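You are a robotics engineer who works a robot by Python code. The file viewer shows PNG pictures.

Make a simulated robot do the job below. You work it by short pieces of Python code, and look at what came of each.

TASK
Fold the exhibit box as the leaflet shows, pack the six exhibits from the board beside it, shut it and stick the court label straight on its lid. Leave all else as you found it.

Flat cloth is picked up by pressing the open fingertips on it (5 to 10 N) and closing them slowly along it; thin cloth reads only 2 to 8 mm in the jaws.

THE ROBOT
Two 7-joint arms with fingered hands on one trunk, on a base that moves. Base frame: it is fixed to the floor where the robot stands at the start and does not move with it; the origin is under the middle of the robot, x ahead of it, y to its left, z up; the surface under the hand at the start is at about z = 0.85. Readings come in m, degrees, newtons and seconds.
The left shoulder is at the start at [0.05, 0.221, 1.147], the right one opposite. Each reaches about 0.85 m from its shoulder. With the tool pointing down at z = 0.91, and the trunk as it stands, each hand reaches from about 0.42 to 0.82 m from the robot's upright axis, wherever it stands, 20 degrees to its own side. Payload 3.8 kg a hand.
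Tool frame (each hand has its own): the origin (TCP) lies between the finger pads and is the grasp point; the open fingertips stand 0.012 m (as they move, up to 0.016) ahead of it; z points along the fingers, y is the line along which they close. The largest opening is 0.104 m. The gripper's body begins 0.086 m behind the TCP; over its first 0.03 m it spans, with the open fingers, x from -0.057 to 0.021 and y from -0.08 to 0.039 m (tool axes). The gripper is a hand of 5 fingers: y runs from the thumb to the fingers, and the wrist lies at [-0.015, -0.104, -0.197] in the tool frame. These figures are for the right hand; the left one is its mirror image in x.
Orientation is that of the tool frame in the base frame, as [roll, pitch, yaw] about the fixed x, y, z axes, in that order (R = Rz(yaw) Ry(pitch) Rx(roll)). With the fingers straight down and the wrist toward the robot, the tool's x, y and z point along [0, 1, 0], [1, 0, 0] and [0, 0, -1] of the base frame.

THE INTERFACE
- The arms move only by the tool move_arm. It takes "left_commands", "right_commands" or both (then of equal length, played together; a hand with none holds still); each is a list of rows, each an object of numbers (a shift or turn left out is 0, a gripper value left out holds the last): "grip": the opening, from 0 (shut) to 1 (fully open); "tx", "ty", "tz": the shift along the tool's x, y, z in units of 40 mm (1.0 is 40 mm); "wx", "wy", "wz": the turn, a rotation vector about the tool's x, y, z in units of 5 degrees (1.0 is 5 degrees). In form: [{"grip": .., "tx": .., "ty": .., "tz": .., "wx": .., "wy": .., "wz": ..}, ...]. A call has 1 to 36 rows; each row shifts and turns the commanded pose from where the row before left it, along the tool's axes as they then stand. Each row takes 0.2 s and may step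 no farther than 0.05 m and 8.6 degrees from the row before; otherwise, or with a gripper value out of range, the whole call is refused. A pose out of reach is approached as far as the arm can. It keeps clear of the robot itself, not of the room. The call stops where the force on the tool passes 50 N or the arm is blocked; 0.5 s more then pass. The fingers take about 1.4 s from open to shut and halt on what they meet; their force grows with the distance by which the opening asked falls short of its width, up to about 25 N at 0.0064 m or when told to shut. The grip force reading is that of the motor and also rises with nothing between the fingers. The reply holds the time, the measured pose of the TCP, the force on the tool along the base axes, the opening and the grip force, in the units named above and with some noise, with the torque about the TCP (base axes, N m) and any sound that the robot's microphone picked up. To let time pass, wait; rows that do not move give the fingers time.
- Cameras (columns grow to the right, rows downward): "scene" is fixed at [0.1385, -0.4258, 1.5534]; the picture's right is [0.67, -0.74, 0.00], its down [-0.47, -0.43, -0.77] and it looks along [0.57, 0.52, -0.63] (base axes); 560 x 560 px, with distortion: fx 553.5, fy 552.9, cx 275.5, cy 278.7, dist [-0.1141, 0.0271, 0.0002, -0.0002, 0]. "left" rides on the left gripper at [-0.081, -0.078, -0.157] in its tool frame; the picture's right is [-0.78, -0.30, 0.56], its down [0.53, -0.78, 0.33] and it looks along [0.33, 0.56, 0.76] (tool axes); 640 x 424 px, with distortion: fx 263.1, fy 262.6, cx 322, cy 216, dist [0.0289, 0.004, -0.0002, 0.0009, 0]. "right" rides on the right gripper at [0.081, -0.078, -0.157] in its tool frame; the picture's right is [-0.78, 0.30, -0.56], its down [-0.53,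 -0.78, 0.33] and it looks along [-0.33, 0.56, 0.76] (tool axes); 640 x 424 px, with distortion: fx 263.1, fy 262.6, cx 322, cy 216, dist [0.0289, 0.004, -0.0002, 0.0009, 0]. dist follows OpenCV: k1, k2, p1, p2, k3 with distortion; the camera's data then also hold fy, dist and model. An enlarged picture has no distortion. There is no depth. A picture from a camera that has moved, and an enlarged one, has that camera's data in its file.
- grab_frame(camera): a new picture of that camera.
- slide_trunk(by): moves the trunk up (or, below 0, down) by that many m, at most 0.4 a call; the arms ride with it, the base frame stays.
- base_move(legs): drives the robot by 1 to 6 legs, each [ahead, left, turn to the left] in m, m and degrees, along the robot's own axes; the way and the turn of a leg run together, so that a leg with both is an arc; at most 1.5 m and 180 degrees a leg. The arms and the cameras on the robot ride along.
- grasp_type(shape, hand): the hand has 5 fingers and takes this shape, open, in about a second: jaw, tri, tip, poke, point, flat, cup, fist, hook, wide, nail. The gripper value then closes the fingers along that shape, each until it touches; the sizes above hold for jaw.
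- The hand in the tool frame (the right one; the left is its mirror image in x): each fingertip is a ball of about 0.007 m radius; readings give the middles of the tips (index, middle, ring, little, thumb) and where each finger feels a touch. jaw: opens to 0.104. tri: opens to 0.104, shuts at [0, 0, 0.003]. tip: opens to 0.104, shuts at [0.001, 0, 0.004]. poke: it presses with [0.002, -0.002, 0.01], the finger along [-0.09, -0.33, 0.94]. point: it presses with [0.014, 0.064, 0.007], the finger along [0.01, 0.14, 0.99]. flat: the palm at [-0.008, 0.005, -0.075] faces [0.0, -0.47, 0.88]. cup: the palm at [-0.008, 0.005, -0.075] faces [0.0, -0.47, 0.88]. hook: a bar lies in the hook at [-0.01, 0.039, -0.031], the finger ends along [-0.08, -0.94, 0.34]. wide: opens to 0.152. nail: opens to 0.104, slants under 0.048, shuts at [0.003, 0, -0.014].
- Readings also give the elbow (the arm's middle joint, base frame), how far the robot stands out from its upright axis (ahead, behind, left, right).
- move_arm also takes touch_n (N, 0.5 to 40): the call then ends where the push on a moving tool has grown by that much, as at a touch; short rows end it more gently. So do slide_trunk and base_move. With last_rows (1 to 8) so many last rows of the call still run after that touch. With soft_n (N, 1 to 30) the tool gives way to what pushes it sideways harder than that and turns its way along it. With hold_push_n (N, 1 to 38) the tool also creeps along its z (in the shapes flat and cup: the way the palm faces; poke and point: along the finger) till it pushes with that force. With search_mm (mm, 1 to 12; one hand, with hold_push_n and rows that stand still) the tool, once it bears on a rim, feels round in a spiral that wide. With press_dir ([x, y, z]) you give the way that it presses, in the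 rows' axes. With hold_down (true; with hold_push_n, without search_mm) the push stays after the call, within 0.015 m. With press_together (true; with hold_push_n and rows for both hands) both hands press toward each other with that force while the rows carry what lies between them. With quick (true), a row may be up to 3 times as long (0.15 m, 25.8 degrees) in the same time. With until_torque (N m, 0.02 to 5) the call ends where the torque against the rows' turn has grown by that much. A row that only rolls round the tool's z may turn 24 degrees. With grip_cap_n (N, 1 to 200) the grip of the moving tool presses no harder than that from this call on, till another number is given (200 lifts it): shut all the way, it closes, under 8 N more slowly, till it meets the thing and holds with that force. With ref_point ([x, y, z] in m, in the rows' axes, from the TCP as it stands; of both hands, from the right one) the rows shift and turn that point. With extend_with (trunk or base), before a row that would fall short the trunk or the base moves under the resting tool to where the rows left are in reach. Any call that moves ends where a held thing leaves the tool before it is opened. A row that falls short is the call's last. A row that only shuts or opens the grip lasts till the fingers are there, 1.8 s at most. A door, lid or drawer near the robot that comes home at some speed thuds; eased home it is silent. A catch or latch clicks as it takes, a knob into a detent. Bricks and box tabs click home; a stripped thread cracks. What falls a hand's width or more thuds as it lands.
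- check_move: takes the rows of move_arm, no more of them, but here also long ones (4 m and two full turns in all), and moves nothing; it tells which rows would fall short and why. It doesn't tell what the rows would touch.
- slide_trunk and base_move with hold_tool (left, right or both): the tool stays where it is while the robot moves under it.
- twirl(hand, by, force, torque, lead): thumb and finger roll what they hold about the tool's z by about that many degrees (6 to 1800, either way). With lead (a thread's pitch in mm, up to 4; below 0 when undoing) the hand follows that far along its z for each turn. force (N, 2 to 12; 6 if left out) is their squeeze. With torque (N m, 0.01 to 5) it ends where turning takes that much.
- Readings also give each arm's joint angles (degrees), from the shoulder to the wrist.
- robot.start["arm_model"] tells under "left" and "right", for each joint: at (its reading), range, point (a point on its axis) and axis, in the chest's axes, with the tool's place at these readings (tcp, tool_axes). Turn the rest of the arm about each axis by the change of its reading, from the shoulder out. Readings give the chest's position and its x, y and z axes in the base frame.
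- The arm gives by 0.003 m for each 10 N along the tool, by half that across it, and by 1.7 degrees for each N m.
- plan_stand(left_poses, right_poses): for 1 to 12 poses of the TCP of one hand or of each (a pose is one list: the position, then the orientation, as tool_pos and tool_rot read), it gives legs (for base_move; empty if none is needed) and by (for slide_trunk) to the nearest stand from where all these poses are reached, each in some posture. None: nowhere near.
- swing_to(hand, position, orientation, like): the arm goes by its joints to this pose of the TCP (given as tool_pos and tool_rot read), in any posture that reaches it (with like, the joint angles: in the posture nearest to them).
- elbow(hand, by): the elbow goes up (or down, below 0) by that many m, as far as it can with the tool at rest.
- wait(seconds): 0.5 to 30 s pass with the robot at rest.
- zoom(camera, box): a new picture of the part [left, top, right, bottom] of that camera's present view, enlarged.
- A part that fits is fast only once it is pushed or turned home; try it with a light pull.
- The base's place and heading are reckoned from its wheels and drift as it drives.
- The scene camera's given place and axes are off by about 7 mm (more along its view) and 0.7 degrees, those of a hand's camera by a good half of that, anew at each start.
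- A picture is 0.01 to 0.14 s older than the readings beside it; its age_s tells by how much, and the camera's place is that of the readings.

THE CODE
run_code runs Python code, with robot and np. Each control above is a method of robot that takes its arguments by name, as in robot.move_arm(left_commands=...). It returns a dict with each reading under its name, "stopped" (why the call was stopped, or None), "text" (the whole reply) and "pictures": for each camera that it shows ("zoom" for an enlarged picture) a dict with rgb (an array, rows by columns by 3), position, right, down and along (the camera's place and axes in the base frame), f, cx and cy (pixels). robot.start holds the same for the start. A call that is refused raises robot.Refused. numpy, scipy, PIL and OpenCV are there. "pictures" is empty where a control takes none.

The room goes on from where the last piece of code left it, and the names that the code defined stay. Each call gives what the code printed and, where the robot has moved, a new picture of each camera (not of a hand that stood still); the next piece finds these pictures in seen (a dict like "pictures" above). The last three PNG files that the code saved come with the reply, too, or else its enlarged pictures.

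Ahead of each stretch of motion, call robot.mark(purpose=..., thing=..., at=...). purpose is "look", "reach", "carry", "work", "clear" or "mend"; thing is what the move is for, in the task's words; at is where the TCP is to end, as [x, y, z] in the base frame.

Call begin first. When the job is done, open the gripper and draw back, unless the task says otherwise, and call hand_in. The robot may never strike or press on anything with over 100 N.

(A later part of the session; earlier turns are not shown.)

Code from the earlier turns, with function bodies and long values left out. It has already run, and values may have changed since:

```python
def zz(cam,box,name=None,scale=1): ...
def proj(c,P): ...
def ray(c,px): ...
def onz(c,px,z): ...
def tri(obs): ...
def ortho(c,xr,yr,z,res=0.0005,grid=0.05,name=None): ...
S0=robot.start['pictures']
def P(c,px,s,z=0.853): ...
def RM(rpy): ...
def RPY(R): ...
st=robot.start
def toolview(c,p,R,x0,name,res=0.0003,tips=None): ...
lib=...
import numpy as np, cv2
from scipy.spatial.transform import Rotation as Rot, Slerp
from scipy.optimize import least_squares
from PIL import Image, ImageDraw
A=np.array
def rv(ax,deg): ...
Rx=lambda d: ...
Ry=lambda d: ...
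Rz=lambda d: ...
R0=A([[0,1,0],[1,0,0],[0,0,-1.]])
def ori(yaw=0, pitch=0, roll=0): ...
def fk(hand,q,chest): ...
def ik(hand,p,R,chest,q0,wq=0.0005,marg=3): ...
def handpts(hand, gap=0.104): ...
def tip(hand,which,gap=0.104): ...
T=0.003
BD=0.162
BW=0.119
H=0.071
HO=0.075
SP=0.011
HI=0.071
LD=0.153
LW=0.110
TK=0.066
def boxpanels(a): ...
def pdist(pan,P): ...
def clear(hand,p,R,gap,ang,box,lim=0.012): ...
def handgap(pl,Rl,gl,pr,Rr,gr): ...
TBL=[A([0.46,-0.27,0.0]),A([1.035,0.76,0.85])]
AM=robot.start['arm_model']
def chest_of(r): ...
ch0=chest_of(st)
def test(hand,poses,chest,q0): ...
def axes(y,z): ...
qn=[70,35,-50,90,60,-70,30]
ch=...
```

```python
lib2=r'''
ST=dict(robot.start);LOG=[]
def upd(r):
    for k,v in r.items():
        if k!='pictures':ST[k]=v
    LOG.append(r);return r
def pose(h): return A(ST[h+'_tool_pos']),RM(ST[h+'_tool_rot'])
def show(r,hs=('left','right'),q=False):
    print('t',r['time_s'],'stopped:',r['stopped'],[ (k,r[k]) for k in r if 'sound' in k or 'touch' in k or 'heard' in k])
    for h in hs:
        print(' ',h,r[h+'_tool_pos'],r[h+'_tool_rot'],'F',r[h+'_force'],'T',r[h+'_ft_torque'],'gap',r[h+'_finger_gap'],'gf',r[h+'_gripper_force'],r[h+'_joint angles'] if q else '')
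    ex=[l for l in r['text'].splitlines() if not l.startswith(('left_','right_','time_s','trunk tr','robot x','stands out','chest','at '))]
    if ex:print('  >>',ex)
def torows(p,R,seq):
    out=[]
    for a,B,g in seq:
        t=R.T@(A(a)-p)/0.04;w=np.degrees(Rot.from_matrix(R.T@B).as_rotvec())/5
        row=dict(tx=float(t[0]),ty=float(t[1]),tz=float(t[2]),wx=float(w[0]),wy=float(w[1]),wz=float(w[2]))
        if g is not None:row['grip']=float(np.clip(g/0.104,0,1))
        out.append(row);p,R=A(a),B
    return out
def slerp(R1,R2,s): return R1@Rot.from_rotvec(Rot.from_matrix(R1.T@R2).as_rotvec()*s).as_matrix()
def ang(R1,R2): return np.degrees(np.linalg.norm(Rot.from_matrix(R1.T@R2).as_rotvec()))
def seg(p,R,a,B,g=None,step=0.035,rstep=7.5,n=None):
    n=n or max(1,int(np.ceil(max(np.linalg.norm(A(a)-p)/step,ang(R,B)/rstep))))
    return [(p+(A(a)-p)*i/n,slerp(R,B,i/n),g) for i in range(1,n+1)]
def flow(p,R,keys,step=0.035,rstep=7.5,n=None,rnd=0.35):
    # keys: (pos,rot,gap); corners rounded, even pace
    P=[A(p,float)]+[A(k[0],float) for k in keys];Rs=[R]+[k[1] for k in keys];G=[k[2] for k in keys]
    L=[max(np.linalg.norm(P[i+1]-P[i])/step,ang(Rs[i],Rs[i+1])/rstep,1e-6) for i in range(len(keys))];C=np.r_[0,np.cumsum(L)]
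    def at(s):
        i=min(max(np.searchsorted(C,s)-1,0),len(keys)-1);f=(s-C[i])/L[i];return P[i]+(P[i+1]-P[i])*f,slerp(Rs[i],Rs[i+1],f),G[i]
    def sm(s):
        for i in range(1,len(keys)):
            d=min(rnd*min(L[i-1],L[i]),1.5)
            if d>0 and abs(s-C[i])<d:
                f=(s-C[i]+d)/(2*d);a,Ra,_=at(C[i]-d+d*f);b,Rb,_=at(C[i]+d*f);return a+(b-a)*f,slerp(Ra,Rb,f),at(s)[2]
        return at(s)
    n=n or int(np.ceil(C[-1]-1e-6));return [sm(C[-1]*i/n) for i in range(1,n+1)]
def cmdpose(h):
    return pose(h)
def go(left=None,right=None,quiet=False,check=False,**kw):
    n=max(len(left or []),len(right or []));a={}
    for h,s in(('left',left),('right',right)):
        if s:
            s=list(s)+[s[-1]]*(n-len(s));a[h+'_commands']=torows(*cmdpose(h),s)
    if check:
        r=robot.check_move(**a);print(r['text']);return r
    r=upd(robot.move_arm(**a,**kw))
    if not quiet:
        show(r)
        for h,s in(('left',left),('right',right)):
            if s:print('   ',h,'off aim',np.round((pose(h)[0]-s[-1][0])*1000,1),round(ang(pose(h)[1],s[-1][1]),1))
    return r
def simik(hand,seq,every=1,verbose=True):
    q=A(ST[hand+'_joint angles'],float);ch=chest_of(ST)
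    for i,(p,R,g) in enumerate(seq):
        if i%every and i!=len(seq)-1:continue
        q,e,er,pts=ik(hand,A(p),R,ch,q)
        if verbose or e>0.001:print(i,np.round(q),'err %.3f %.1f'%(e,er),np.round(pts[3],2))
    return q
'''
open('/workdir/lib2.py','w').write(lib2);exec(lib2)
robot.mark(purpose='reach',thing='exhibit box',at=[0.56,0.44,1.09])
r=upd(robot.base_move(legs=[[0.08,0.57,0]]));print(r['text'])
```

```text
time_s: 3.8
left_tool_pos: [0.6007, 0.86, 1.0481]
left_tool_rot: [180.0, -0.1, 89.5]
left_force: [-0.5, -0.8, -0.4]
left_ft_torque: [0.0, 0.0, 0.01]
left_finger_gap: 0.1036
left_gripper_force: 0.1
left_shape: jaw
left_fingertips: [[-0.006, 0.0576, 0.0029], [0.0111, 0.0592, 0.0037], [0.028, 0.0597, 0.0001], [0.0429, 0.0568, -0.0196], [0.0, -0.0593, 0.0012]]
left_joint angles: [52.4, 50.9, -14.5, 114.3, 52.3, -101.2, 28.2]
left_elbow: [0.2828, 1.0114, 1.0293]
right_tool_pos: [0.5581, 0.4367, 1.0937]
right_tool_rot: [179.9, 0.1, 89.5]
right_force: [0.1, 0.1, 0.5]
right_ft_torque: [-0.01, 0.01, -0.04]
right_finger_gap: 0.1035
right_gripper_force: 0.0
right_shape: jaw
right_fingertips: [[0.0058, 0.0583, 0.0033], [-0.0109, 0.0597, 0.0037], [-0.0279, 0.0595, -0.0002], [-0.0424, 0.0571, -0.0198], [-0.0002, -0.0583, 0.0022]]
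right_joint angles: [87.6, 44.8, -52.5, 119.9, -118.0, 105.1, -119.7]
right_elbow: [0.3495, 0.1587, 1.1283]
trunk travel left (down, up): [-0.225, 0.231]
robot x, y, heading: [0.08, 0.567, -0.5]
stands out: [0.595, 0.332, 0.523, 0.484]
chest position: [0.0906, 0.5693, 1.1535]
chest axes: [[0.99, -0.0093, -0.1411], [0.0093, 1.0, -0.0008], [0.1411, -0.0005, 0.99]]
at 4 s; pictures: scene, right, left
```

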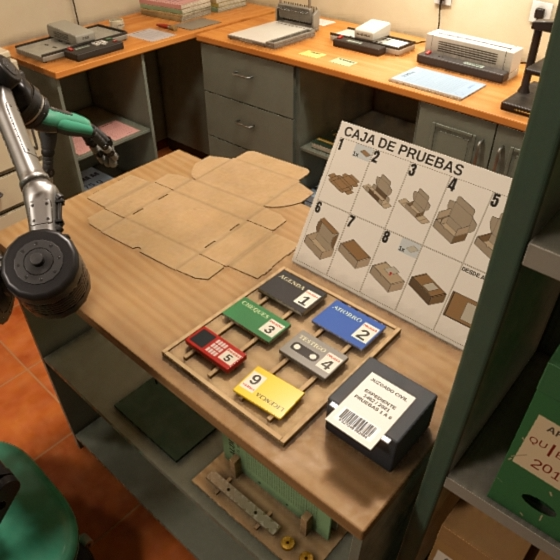

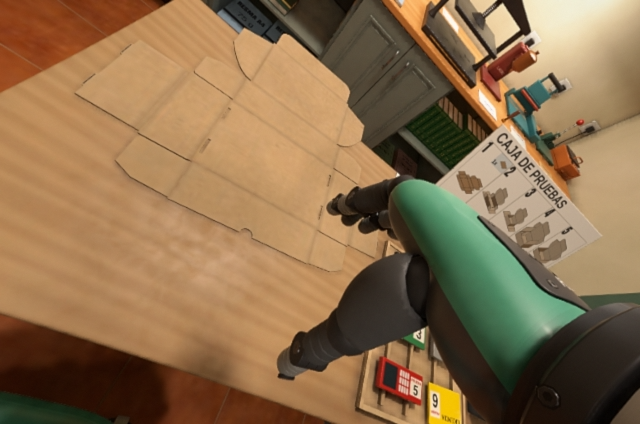

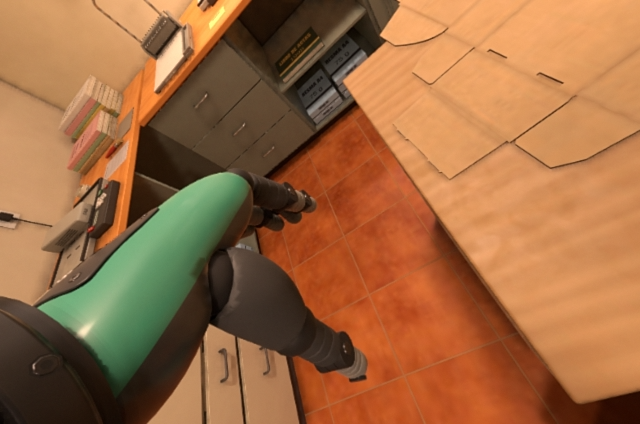

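```python
V1=dict(seen);ST1=dict(ST)
zr1=zz('right',[65,15,405,285]);zl1=zz('left',[335,0,640,200]);zs1=zz('scene',[80,130,320,300])
zboard=zz('scene',[155,255,410,450]);zlab=zz('scene',[315,345,445,475])
ortho(zr1,(0.6,1.2),(0.15,0.8),0.853,res=0.0005,name='a.png',grid=0)
ortho(zl1,(0.6,1.2),(0.15,0.8),0.853,res=0.0005,name='b.png',grid=0)
ortho(zs1,(0.6,1.2),(0.15,0.8),0.853,res=0.0005,name='c.png',grid=0)
```

```text
at 4 s; pictures: a.png, b.png, c.png
```

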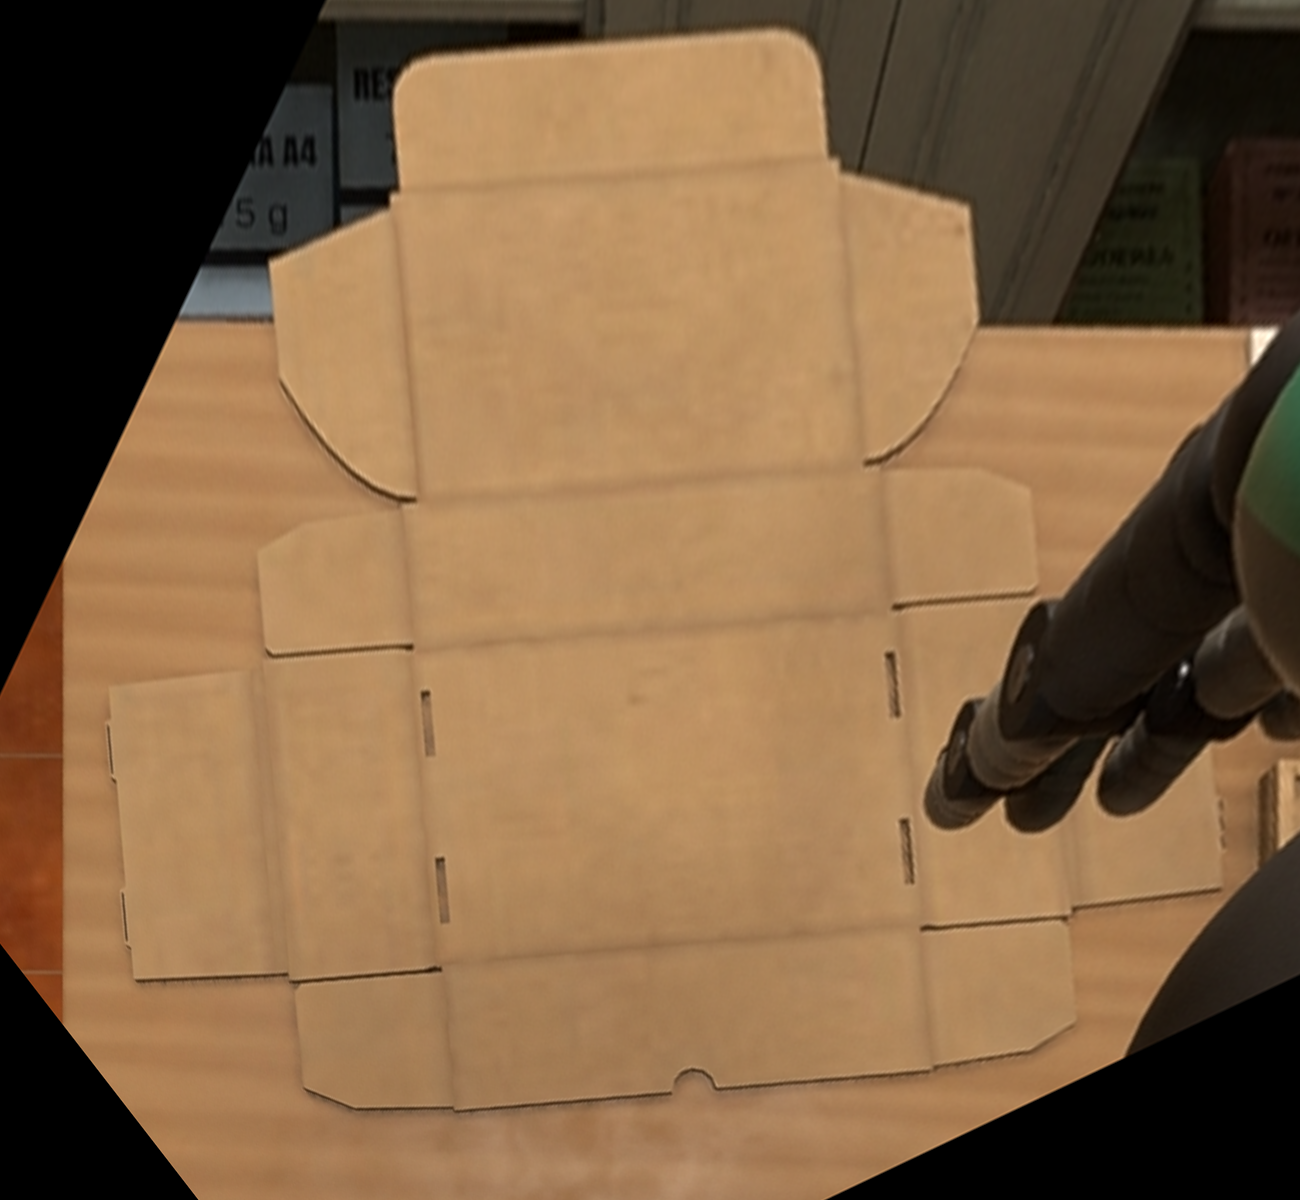

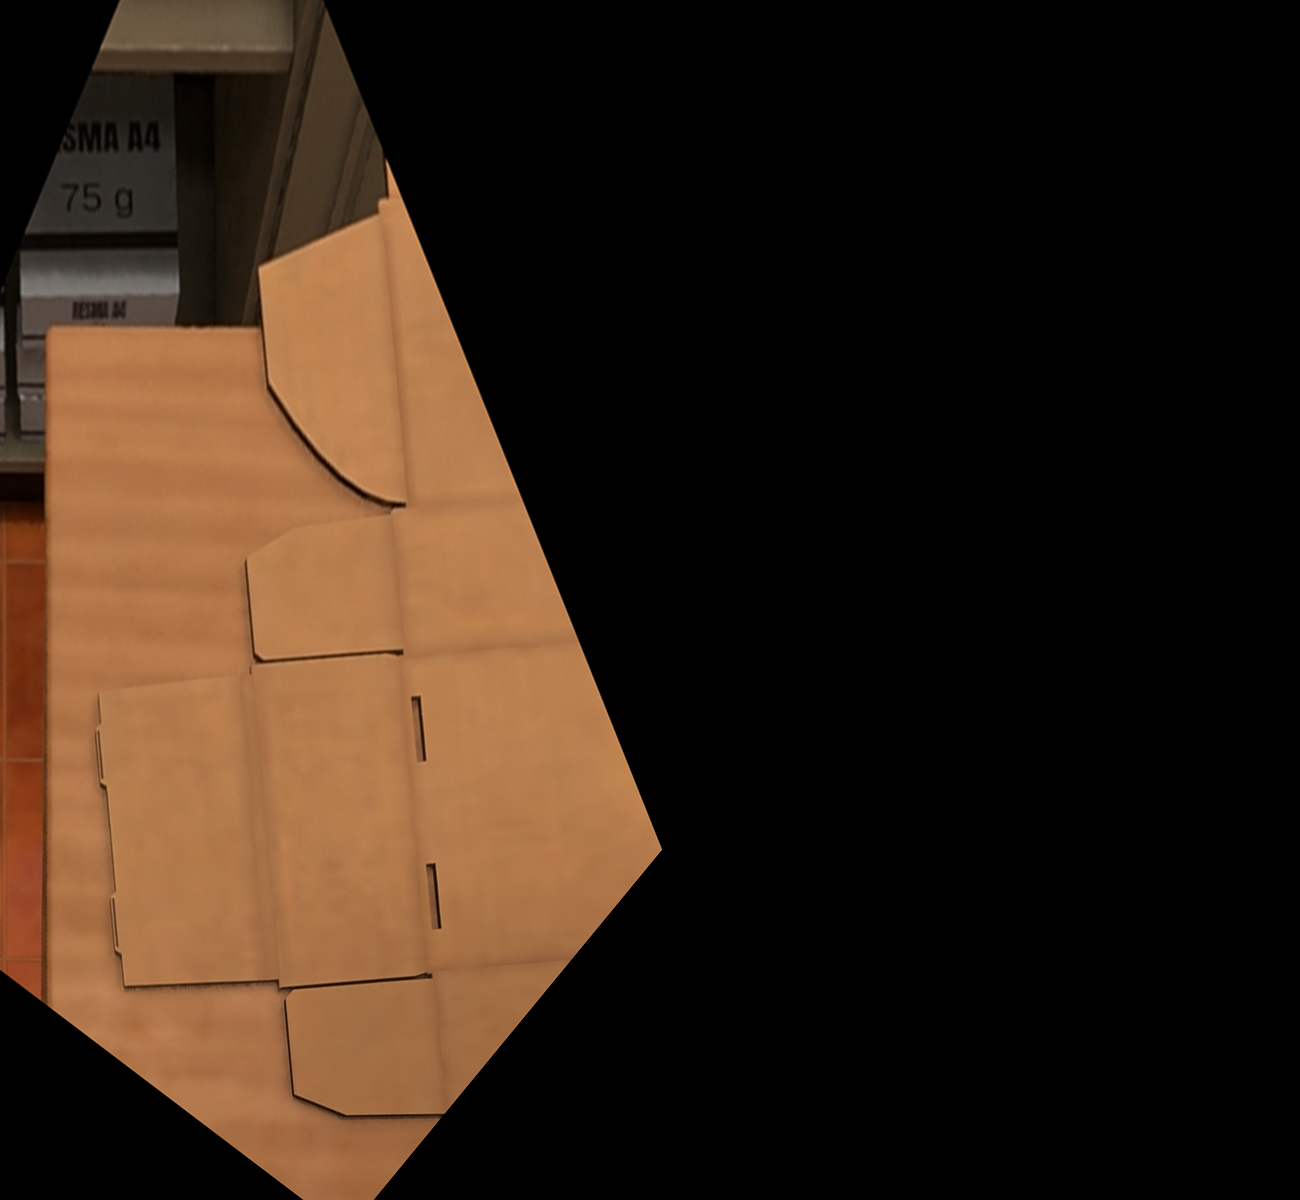

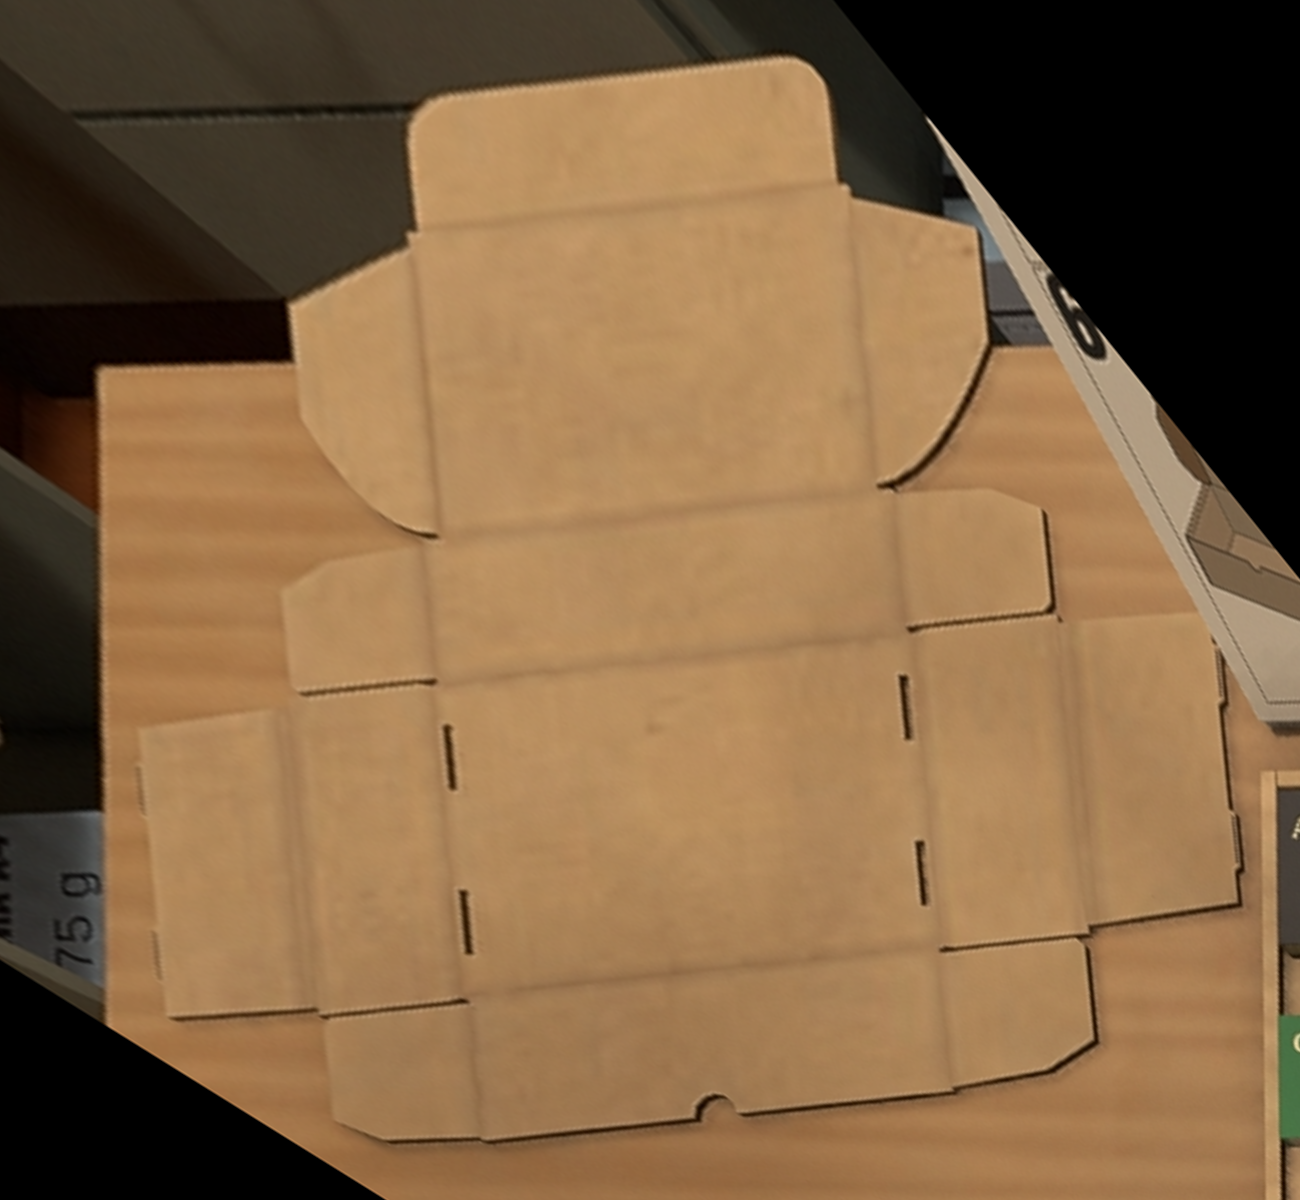

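```python
zr2=zz('right',[0,200,400,424]);zl2=zz('left',[420,200,640,424])
a=ortho(zr2,(0.40,0.55),(0.15,0.85),0.85,res=0.0005,grid=0.02);b=ortho(zl2,(0.40,0.55),(0.15,0.85),0.85,res=0.0005,grid=0.02)
c=ortho(V1['scene'],(0.40,0.55),(0.15,0.85),0.85,res=0.0005,grid=0.02)
Image.fromarray(np.vstack([A(a),A(b),A(c)])).save('a.png')
def tipview(h,boxes,name):
    p,R=pose(h);ims=[]
    for bx in boxes:
        z=zz(h,bx);im=(255*(z['rgb']/255.)**0.6).astype(np.uint8);I=Image.fromarray(im);D=ImageDraw.Draw(I)
        for t in ST[h+'_fingertips']:
            W=p+R@A(t);u=proj(z,W);rr=0.007*z['f']/((W-z['position'])@z['along'])
            D.ellipse([u[0]-rr,u[1]-rr,u[0]+rr,u[1]+rr],outline=(0,255,0));print(h,np.round(u,1),round(rr,1))
        ims.append(A(I));TV.append((h,z,p,R))
    Image.fromarray(np.hstack(ims)).save(name)
TV=[]
tipview('right',[[315,180,395,240],[262,330,342,390]],'b.png')
tipview('left',[[250,180,330,240],[305,330,385,390]],'c.png')
```

```text
right [154.4 140.9] 58.5
right [259.3 208.8] 56.8
right [380.4 272.9] 56.2
right [576.7 300.2] 59.1
right [-162.7 1192.2] 82.1
right [ 530.4 -932. ] 59.9
right [ 637.8 -862.5] 58.2
right [ 761.7 -796.8] 57.5
right [ 962.6 -768.9] 60.5
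right [205.9 144. ] 84.0
left [464.9 141.1] 58.1
left [360.5 210.1] 56.2
left [241.9 269.7] 55.5
left [ 45.2 301. ] 58.4
left [ 770.4 1184.4] 81.5
left [  74.8 -929.9] 59.3
left [ -32.  -859.3] 57.5
left [-153.2 -798.5] 56.7
left [-354.2 -766.4] 59.7
left [387.  136.4] 83.3
at 4 s; pictures: a.png, b.png, c.png
```

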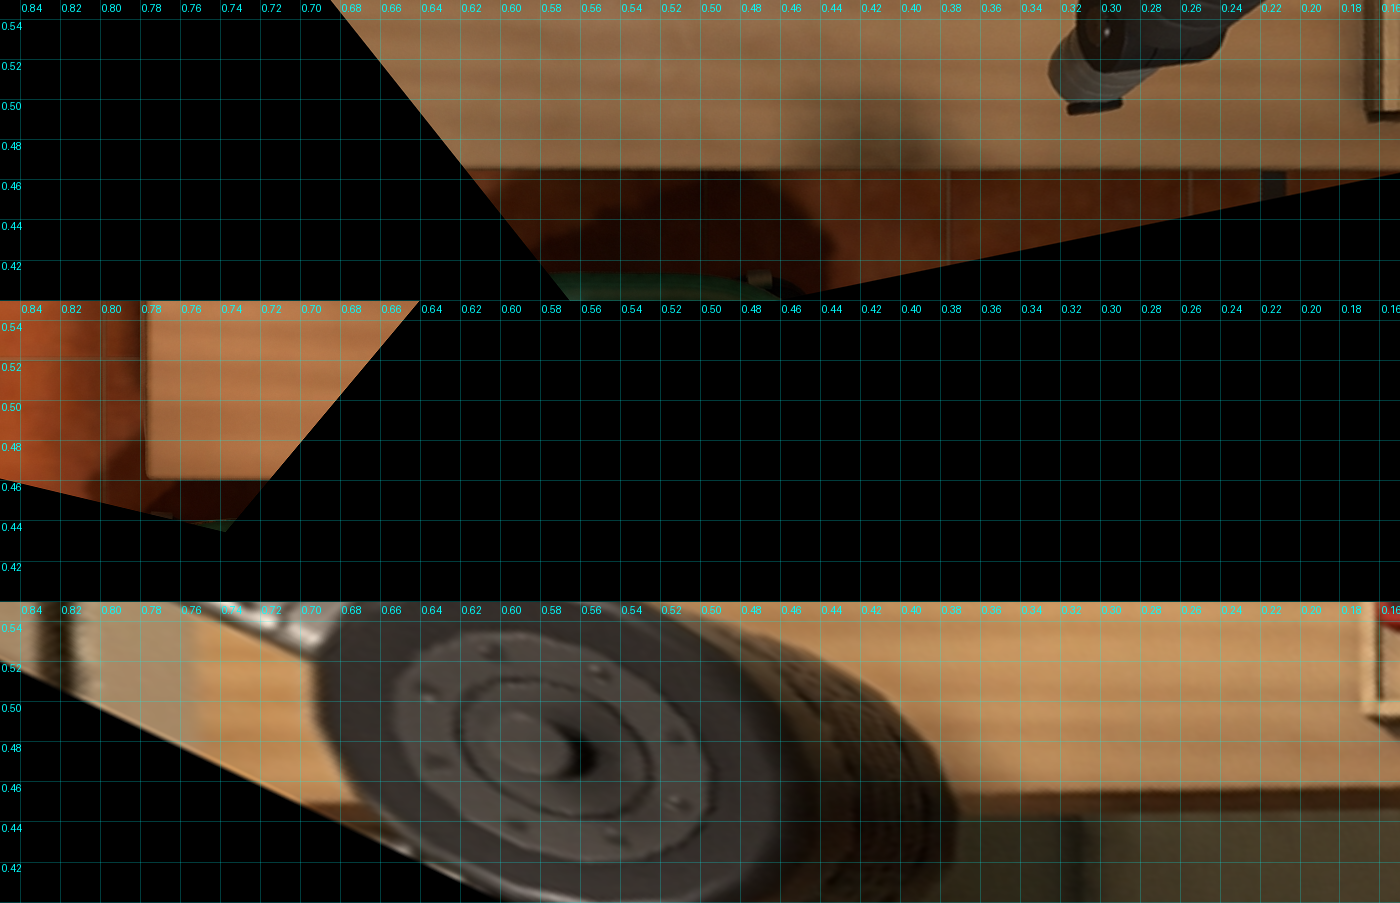

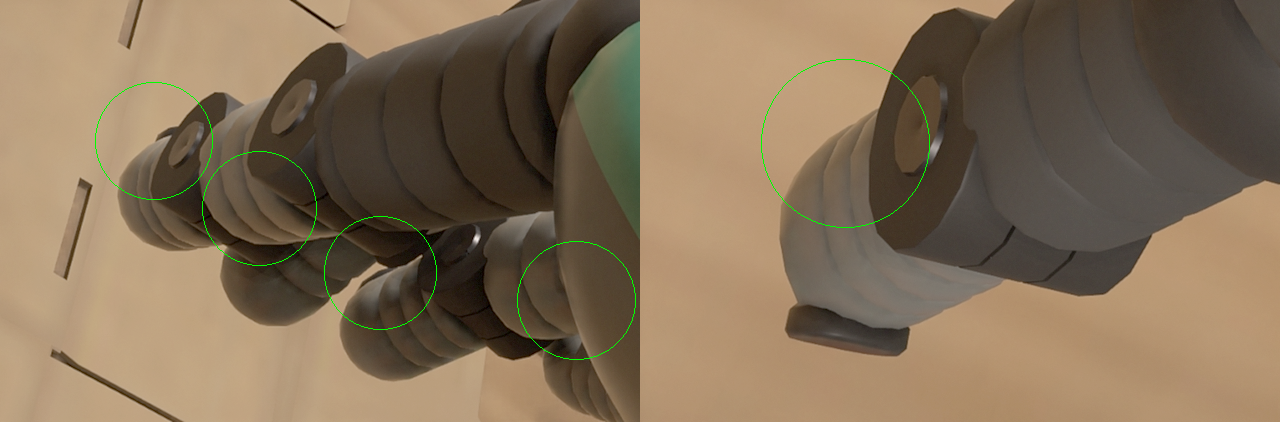

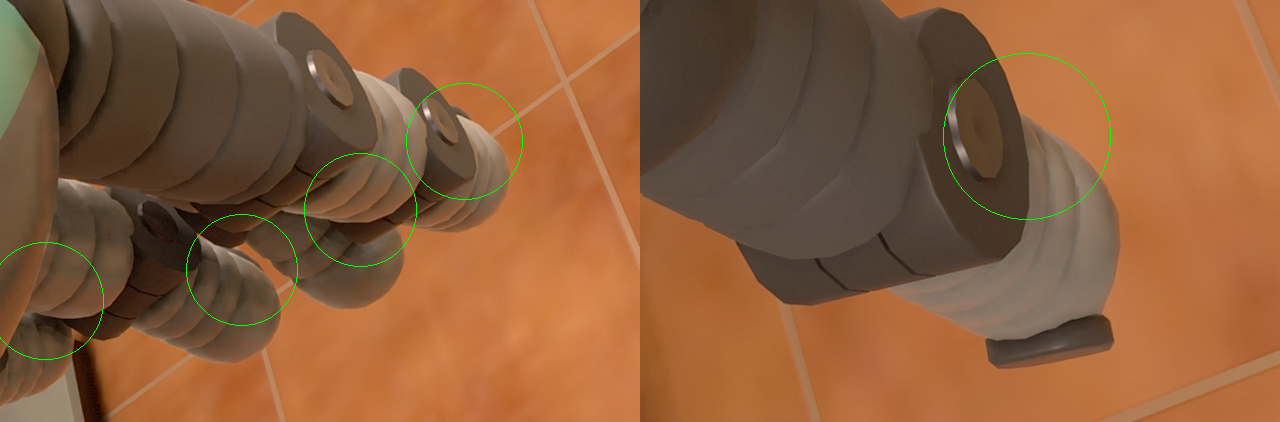

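```python
TBL=[A([0.465,-0.27,0.0]),A([1.04,0.773,0.85])]
def boxpanels(a):
    g=lambda k:a.get(k,0.0);out={}
    def add(name,o,ex,ey,poly): out[name]=(o,ex,ey,A(poly,float))
    def fold(ex,ey,n,an):
        c,s=np.cos(np.radians(an)),np.sin(np.radians(an));return ex,ey*c+n*s,n*c-ey*s
    U,V,W=np.eye(3);o=A([0,0,T/2])
    add('base',o,V,U,[(-BW,0),(BW,0),(BW,BD),(-BW,BD)])
    for nm,o1,d in (('front',o,-U),('back',o+BD*U,U)):
        ex,ey,n=fold(V,d,W,g(nm));add(nm,o1,ex,ey,[(-EW,0),(EW,0),(EW,H),(-EW,H)])
        for sn,s in (('L',1),('R',-1)):
            e1,e2,n2=fold(ey,s*V,n,g(nm+'ear'+sn));add(nm+'ear'+sn,o1+s*EW*V,e1,e2,[(0.003,0),(0.003,0.073),(0.056,0.073),(0.067,0.048),(0.071,0)])
        if nm=='back':
            o2=o1+H*ey;ex,ly,ln=fold(V,ey,n,g('lid'));add('lid',o2,V,ly,[(-LW,0),(LW,0),(LW,LD),(-LW,LD)])
            e1,e2,n2=fold(V,ly,ln,g('tuck'));add('tuck',o2+LD*ly,V,e2,[(-.107,0),(.107,0),(.106,.052),(.09,TK),(-.09,TK),(-.106,.052)])
            for sn,s in (('L',1),('R',-1)):
                e1,e2,n2=fold(ly,s*V,ln,g('dust'+sn));add('dust'+sn,o2+s*LW*V,e1,e2,[(0.001,0),(0.008,0.02),(0.03,0.043),(0.067,0.064),(0.126,0.064),(0.146,0)])
    for sn,s in (('L',1),('R',-1)):
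        o1=o+s*BW*V;ex,ey,n=fold(U,s*V,W,g('side'+sn));add('side'+sn,o1,U,ey,[(0,0),(BD,0),(BD,HO),(0,HO)])
        o2=o1+HO*ey;ex,ey,n=fold(U,ey,n,g('spine'+sn));add('spine'+sn,o2,U,ey,[(.002,0),(BD-.002,0),(BD-.002,SP),(.002,SP)])
        o3=o2+SP*ey;ex,ey,n=fold(U,ey,n,g('inner'+sn));add('inner'+sn,o3,U,ey,[(.002,0),(BD-.002,0),(BD-.007,HI),(.007,HI)])
    return out
BD=0.159;BW=0.125;EW=0.1205;H=0.0725;HO=0.072;SP=0.0085;HI=0.068;LD=0.153;LW=0.112;TK=0.067
box=(A([0.435,0.642,0.85]),np.eye(3))
def B(u,v,w): return box[0]+box[1]@A([u,v,w])
def maxang(hand,p,R,gap,key,base={}):
    for a in range(60,170,3):
        c=clear(hand,p,R,gap,{**base,key:a},box,lim=0.002);c.pop('base',None);c.pop('table',None);c.pop('sideR',None)
        if c:return a
for yaw in (0,30,60,90):
  for gap in (0.0,0.05):
    for u in (0.06,0.08,0.10):
        R=ori(yaw);p=B(u,-0.04,0.014)
        print(yaw,gap,u,'front',maxang('right',p,R,gap,'front'),'back',maxang('right',p,R,gap,'back'))
```

```text
0 0.0 0.06 front 105 back 123
0 0.0 0.08 front 126 back 111
0 0.0 0.1 front None back 99
0 0.05 0.06 front 99 back 123
0 0.05 0.08 front 117 back 111
0 0.05 0.1 front 138 back 96
30 0.0 0.06 front 108 back 114
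30 0.0 0.08 front 129 back 105
30 0.0 0.1 front None back 90
30 0.05 0.06 front 102 back 114
30 0.05 0.08 front 120 back 99
30 0.05 0.1 front 144 back 81
60 0.0 0.06 front 117 back 108
60 0.0 0.08 front 144 back 99
60 0.0 0.1 front None back 84
60 0.05 0.06 front 114 back 108
60 0.05 0.08 front 135 back 99
60 0.05 0.1 front None back 81
90 0.0 0.06 front 126 back 90
90 0.0 0.08 front 150 back 84
90 0.0 0.1 front None back 78
90 0.05 0.06 front 126 back 90
90 0.05 0.08 front 150 back 84
90 0.05 0.1 front None back 78
at 4 s; pictures: none, as the robot has not moved
```

```python
box=(A([0.7295,0.4625,0.85]),Rz(4.85))
Rh=box[1]@ori(20);ph=B(0.088,-0.055,0.014)
pa=ph+A([-0.02,0,0.10])
q1,e,er,_=ik('right',pa,Rh,chest_of(ST),A(qn,float));print(q1,e,pa)
robot.mark(purpose='reach',thing='exhibit box',at=ph.tolist())
try:
    r=upd(robot.swing_to(hand='right',position=pa.tolist(),orientation=RPY(Rh).tolist(),like=q1.tolist()));show(r,q=True)
except robot.Refused as e: print('refused',e)
```

```text
[ 84.7079  21.2851 -56.0422  50.8152  63.3792 -66.3713  -3.2207] 9.535814668759183e-07 [0.8018 0.4151 0.964 ]
t 8.7 stopped: None []
  left [0.5995, 0.8589, 1.0485] [180.0, -0.1, 89.5] F [0.7, -0.1, -0.4] T [0.0, -0.01, 0.0] gap 0.1036 gf 0.3 [52.3, 50.9, -14.5, 114.3, 52.3, -101.1, 28.2]
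  right [0.8032, 0.4152, 0.9634] [-180.0, -0.2, 114.9] F [-0.7, -0.8, -0.9] T [0.02, -0.03, -0.04] gap 0.1039 gf 0.1 [83.6, 20.2, -52.5, 50.3, 60.8, -67.7, -4.2]
at 9 s; pictures: scene, right
```

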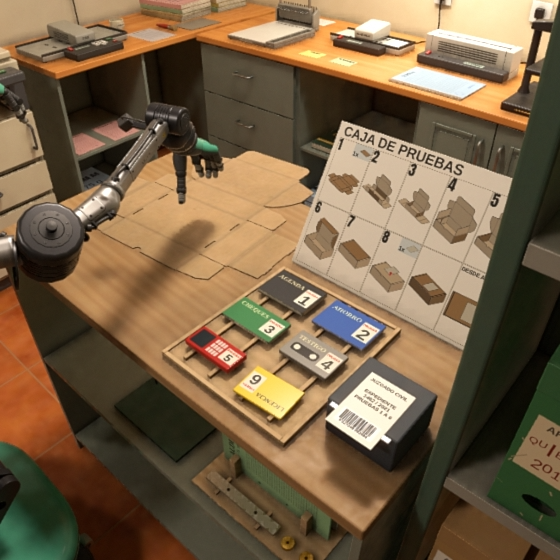

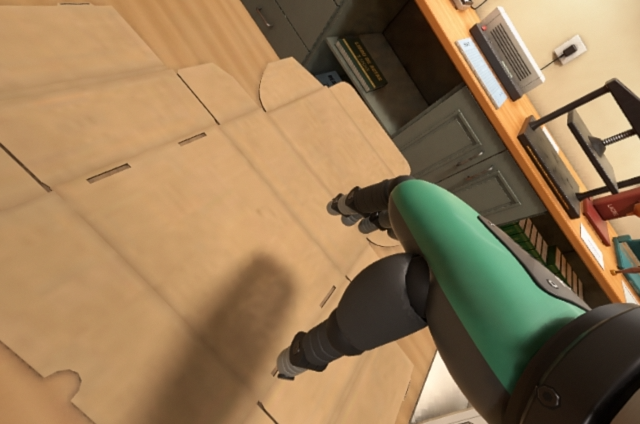

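```python
zr3=zz('right',[0,0,400,424]);ST3=dict(ST);zs3=zz('scene',[130,100,250,220])
ortho(zr3,(0.6,1.2),(0.15,0.8),0.853,res=0.0005,name='a.png',grid=0)
p,R=pose('right')
r=go(right=seg(p,R,ph+A([0,0,0.016]),Rh,0.05,n=4))
p,R=pose('right')
r=go(right=seg(p,R,ph+A([0,0,-0.010]),Rh,0.05,step=0.003),touch_n=3)
print(r['right_fingertips'])
```

```text
t 10.0 stopped: None []
  left [0.5996, 0.859, 1.0485] [180.0, -0.1, 89.5] F [0.1, -0.4, -0.8] T [0.01, 0.04, -0.01] gap 0.1036 gf 0.1 
  right [0.8211, 0.416, 0.8796] [-179.9, 0.2, 115.0] F [-0.5, 0.8, 0.1] T [0.0, -0.01, 0.01] gap 0.0544 gf 13.7 
  >> ["right joints allow a turn about the tool's z of: [60.0, -10.0]"]
    right off aim [-0.7  0.9 -0.4] 0.3
t 12.1 stopped: stopped in row 8 (right hand): the force on the tool changed by as much as was asked; the commanded pose now lies on the row's line, as far along as the tool got [('right_touch', [None, None, None, None, [0.0042, -0.0369, 0.012]])]
  left [0.5992, 0.8589, 1.0486] [180.0, -0.1, 89.5] F [1.1, -0.3, 0.3] T [-0.06, -0.01, 0.0] gap 0.1036 gf 0.0 
  right [0.8215, 0.4145, 0.8649] [-179.9, 0.2, 115.0] F [-0.9, 0.5, 1.1] T [-0.01, 0.01, 0.03] gap 0.0502 gf 0.1 
  >> ["right joints allow a turn about the tool's z of: [60.0, -10.0]", "stopped in row 8 (right hand): the force on the tool changed by as much as was asked; the commanded pose now lies on the row's line, as far along as the tool got"]
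    right off aim [-0.3 -0.6 10.9] 0.3
[[0.0048, 0.0313, 0.0043], [-0.0115, 0.0321, 0.0046], [-0.0278, 0.0331, 0.0003], [-0.0423, 0.0355, -0.0119], [-0.0003, -0.0337, 0.0035]]
at 12 s; pictures: scene, right, a.png
```

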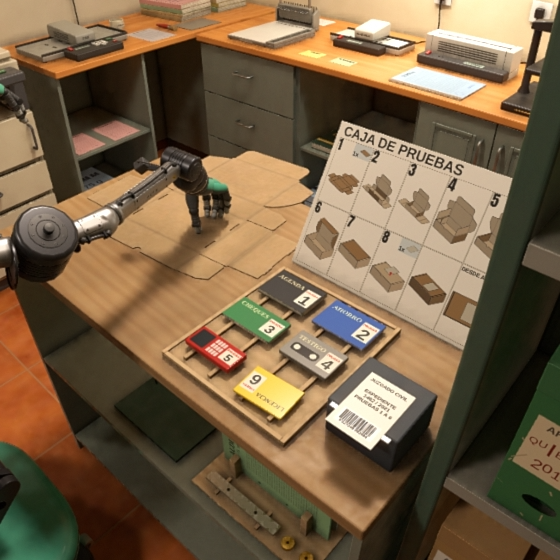

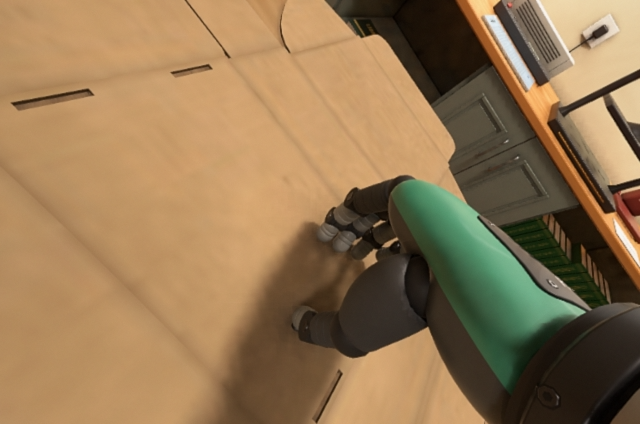

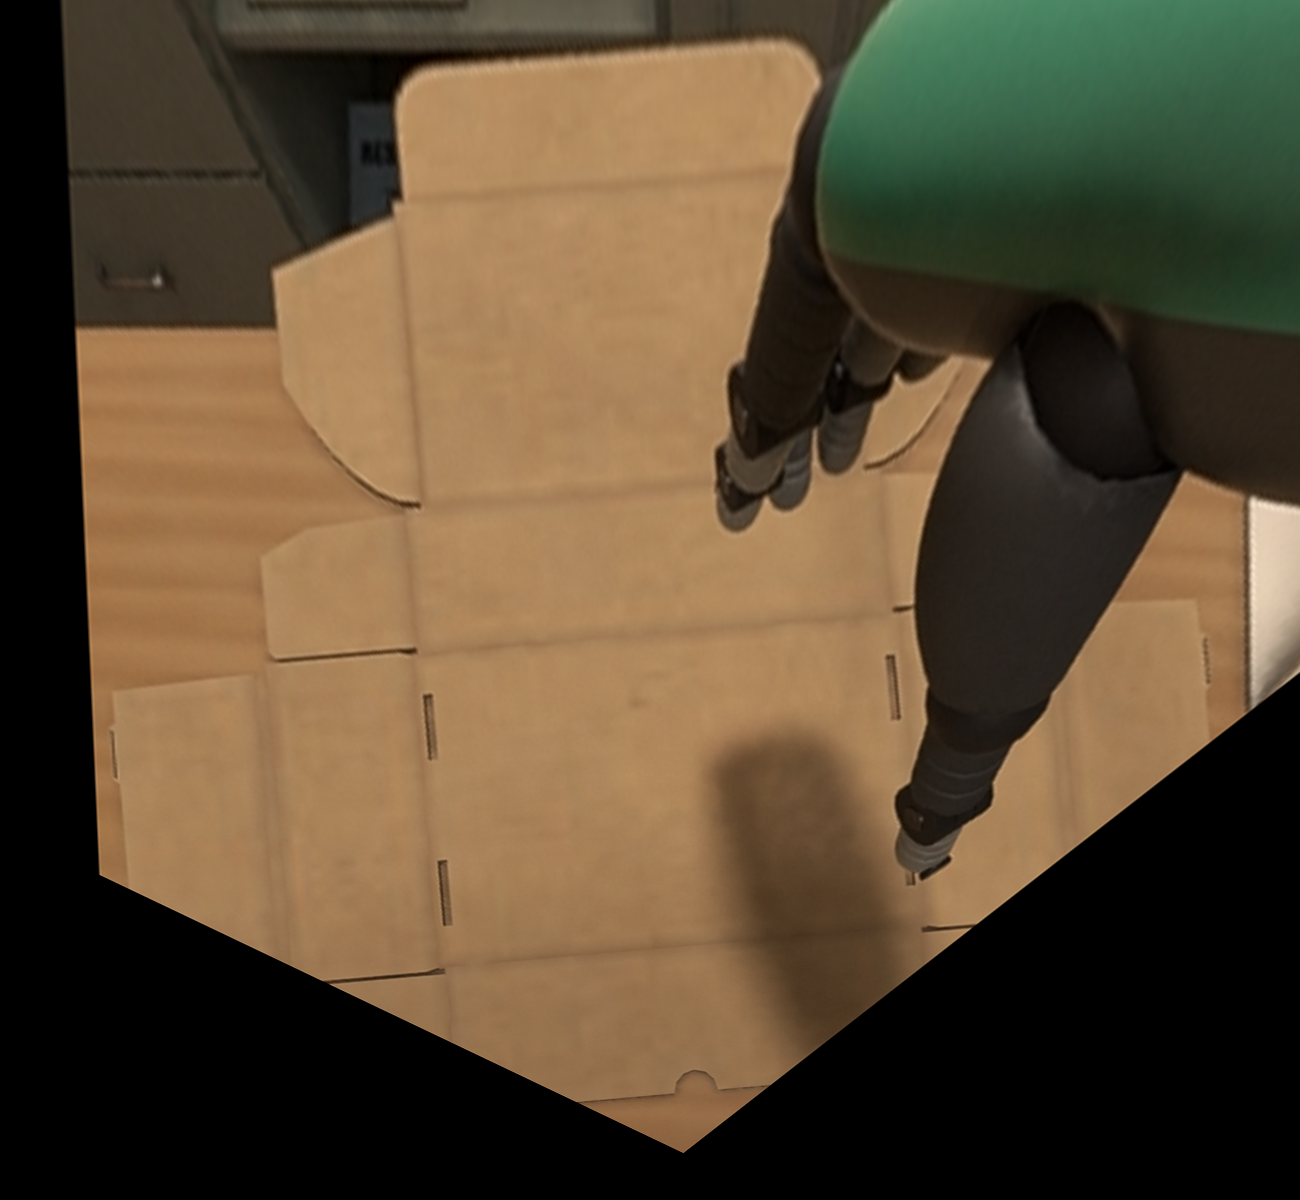

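```python
zr4=zz('right',[0,0,400,424]);ST4=dict(ST)
p,R=pose('right')
rel_p=box[1].T@(p-box[0]);rel_R=box[1].T@R
boxT=(A([0.437,0.642,0.85]),np.eye(3))
pT=boxT[0]+rel_p;RT=rel_R
robot.mark(purpose='carry',thing='exhibit box',at=pT.tolist())
r=go(right=[(p,R,None)]*3+seg(p,R,p+(pT-p)*0.25,slerp(R,RT,0.25),None,step=0.012),hold_push_n=10,hold_down=True)
zr5=zz('right',[0,0,400,424])
ortho(zr5,(0.5,1.1),(0.2,0.85),0.853,res=0.0005,name='a.png',grid=0.05)
```

```text
t 14.8 stopped: None [('right_touch', [None, None, None, None, [0.0052, -0.0388, 0.012]])]
  left [0.5998, 0.8591, 1.0493] [180.0, -0.1, 89.5] F [0.8, -0.7, 0.3] T [-0.01, 0.01, 0.0] gap 0.1036 gf 0.1 
  right [0.7486, 0.4568, 0.865] [179.8, 0.3, 113.7] F [1.7, -1.2, 10.7] T [-0.14, 0.35, 0.08] gap 0.0515 gf 0.0 
  >> ["right joints allow a turn about the tool's z of: [90.0, -50.0]"]
    right off aim [ 1.3 -0.7  0.1] 0.3
at 15 s; pictures: scene, right, a.png
```

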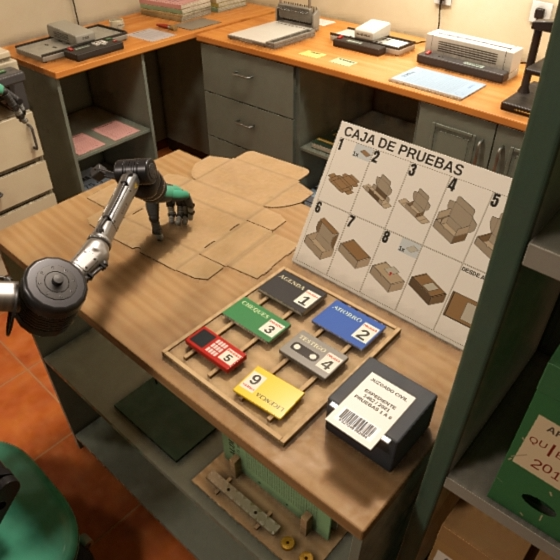

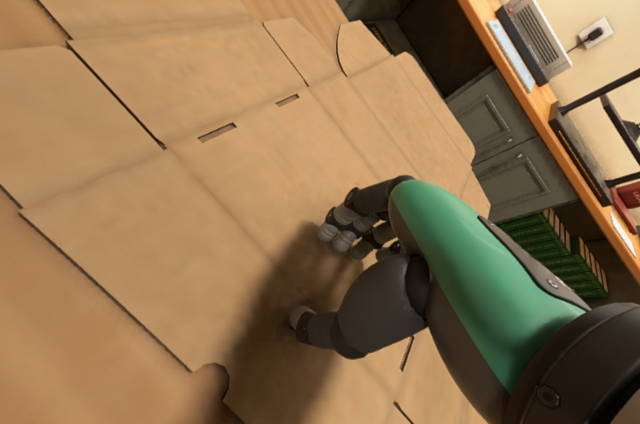

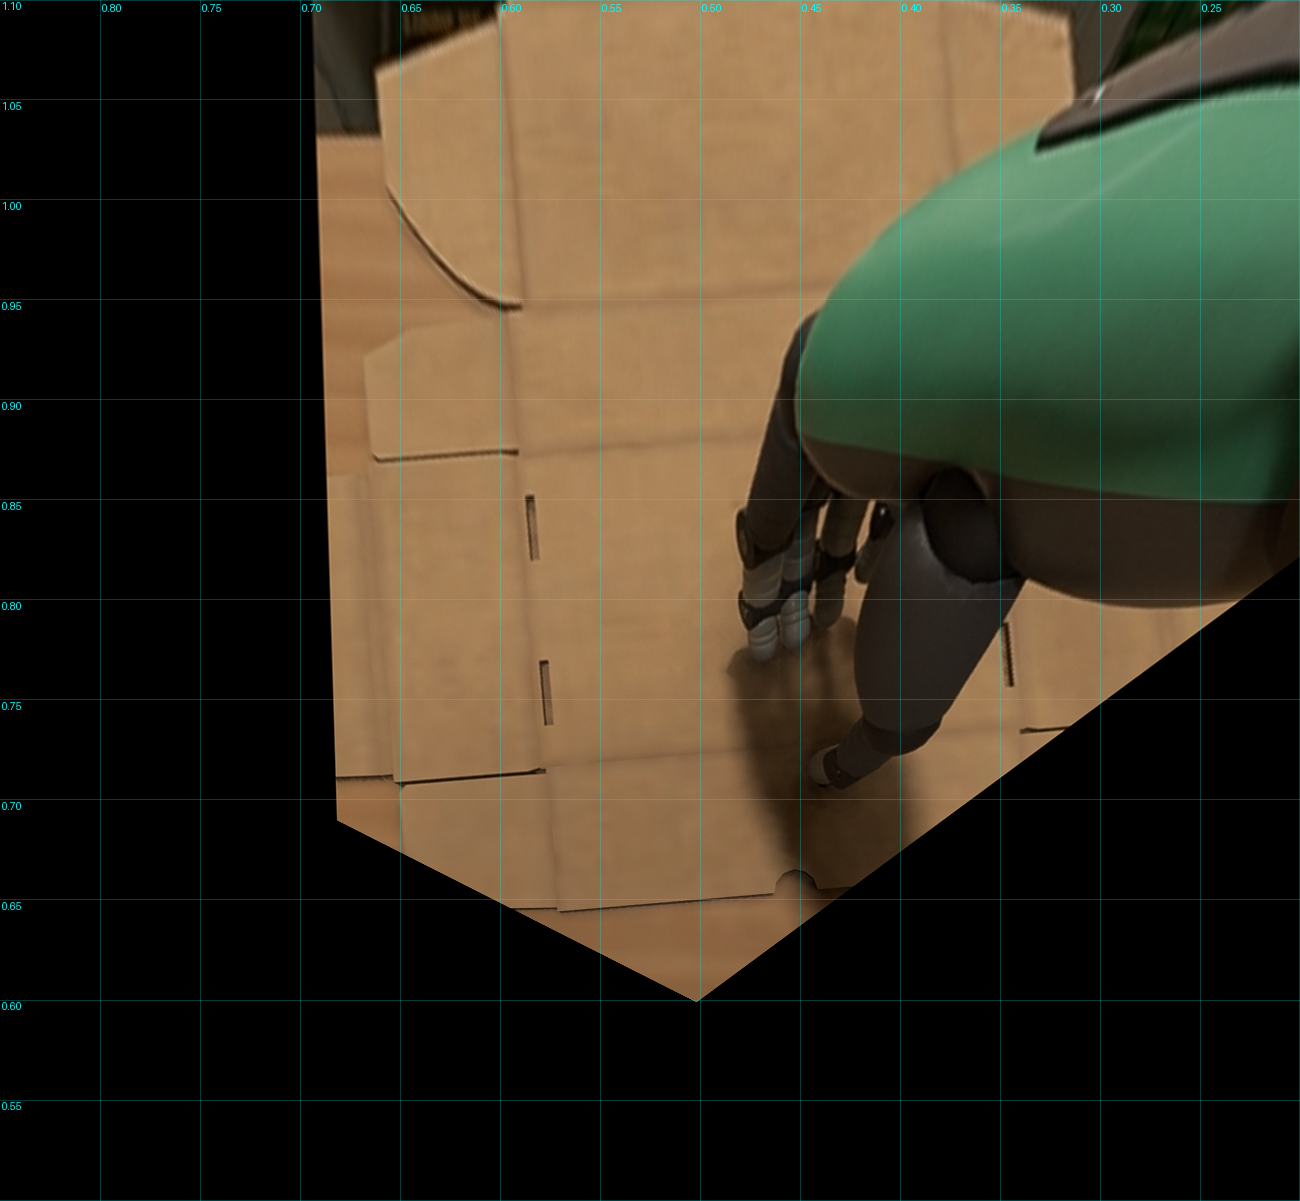

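```python
box=(A([0.7265,0.461,0.85]),Rz(4.85))
Rh=box[1]@ori(20);ph=B(0.085,-0.055,0.0135)
robot.mark(purpose='mend',thing='exhibit box',at=ph.tolist())
p,R=pose('right')
r=go(right=flow(p,R,[(p+A([0.008,-0.005,0.016]),R,0.104),(ph+A([-0.005,0.003,0.018]),Rh,0.104),(ph+A([0,0,0.006]),Rh,0.104)],n=6))
p,R=pose('right')
r=go(right=seg(p,R,ph+A([0,0,-0.008]),Rh,0.104,step=0.003),touch_n=4)
print(r['right_fingertips'])
```

```text
t 16.5 stopped: None [('right_touch', [None, [-0.0111, 0.0621, 0.0125], None, None, None])]
  left [0.6001, 0.8593, 1.0492] [180.0, -0.1, 89.5] F [0.2, -0.3, 0.3] T [-0.02, -0.02, -0.01] gap 0.1036 gf 0.0 
  right [0.8141, 0.4141, 0.8648] [179.9, -0.4, 114.3] F [-0.5, 1.1, 1.9] T [0.03, -0.13, 0.02] gap 0.103 gf 0.1 
  >> ["right joints allow a turn about the tool's z of: [70.0, -10.0]"]
    right off aim [-1.7  0.7 -4.7] 0.7
t 17.6 stopped: stopped in row 3 (right hand): the force on the tool changed by as much as was asked; the commanded pose now lies on the row's line, as far along as the tool got [('right_touch', [None, [-0.0077, 0.0622, 0.011], None, None, None])]
  left [0.6004, 0.8586, 1.0491] [180.0, -0.1, 89.5] F [-0.5, 0.7, -0.9] T [0.02, -0.02, -0.02] gap 0.1036 gf 0.1 
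  right [0.814, 0.4139, 0.8642] [179.8, 0.3, 114.9] F [0.1, -0.1, 2.2] T [0.01, -0.13, -0.01] gap 0.1028 gf 0.1 
  >> ["right joints allow a turn about the tool's z of: [70.0, -10.0]", "stopped in row 3 (right hand): the force on the tool changed by as much as was asked; the commanded pose now lies on the row's line, as far along as the tool got"]
    right off aim [-1.8  0.5  8.7] 0.4
[[0.0067, 0.0575, 0.0031], [-0.0114, 0.0592, 0.0038], [-0.0274, 0.0585, 0.0015], [-0.0427, 0.0567, -0.0195], [-0.0004, -0.0593, 0.0022]]
at 18 s; pictures: scene, right
```

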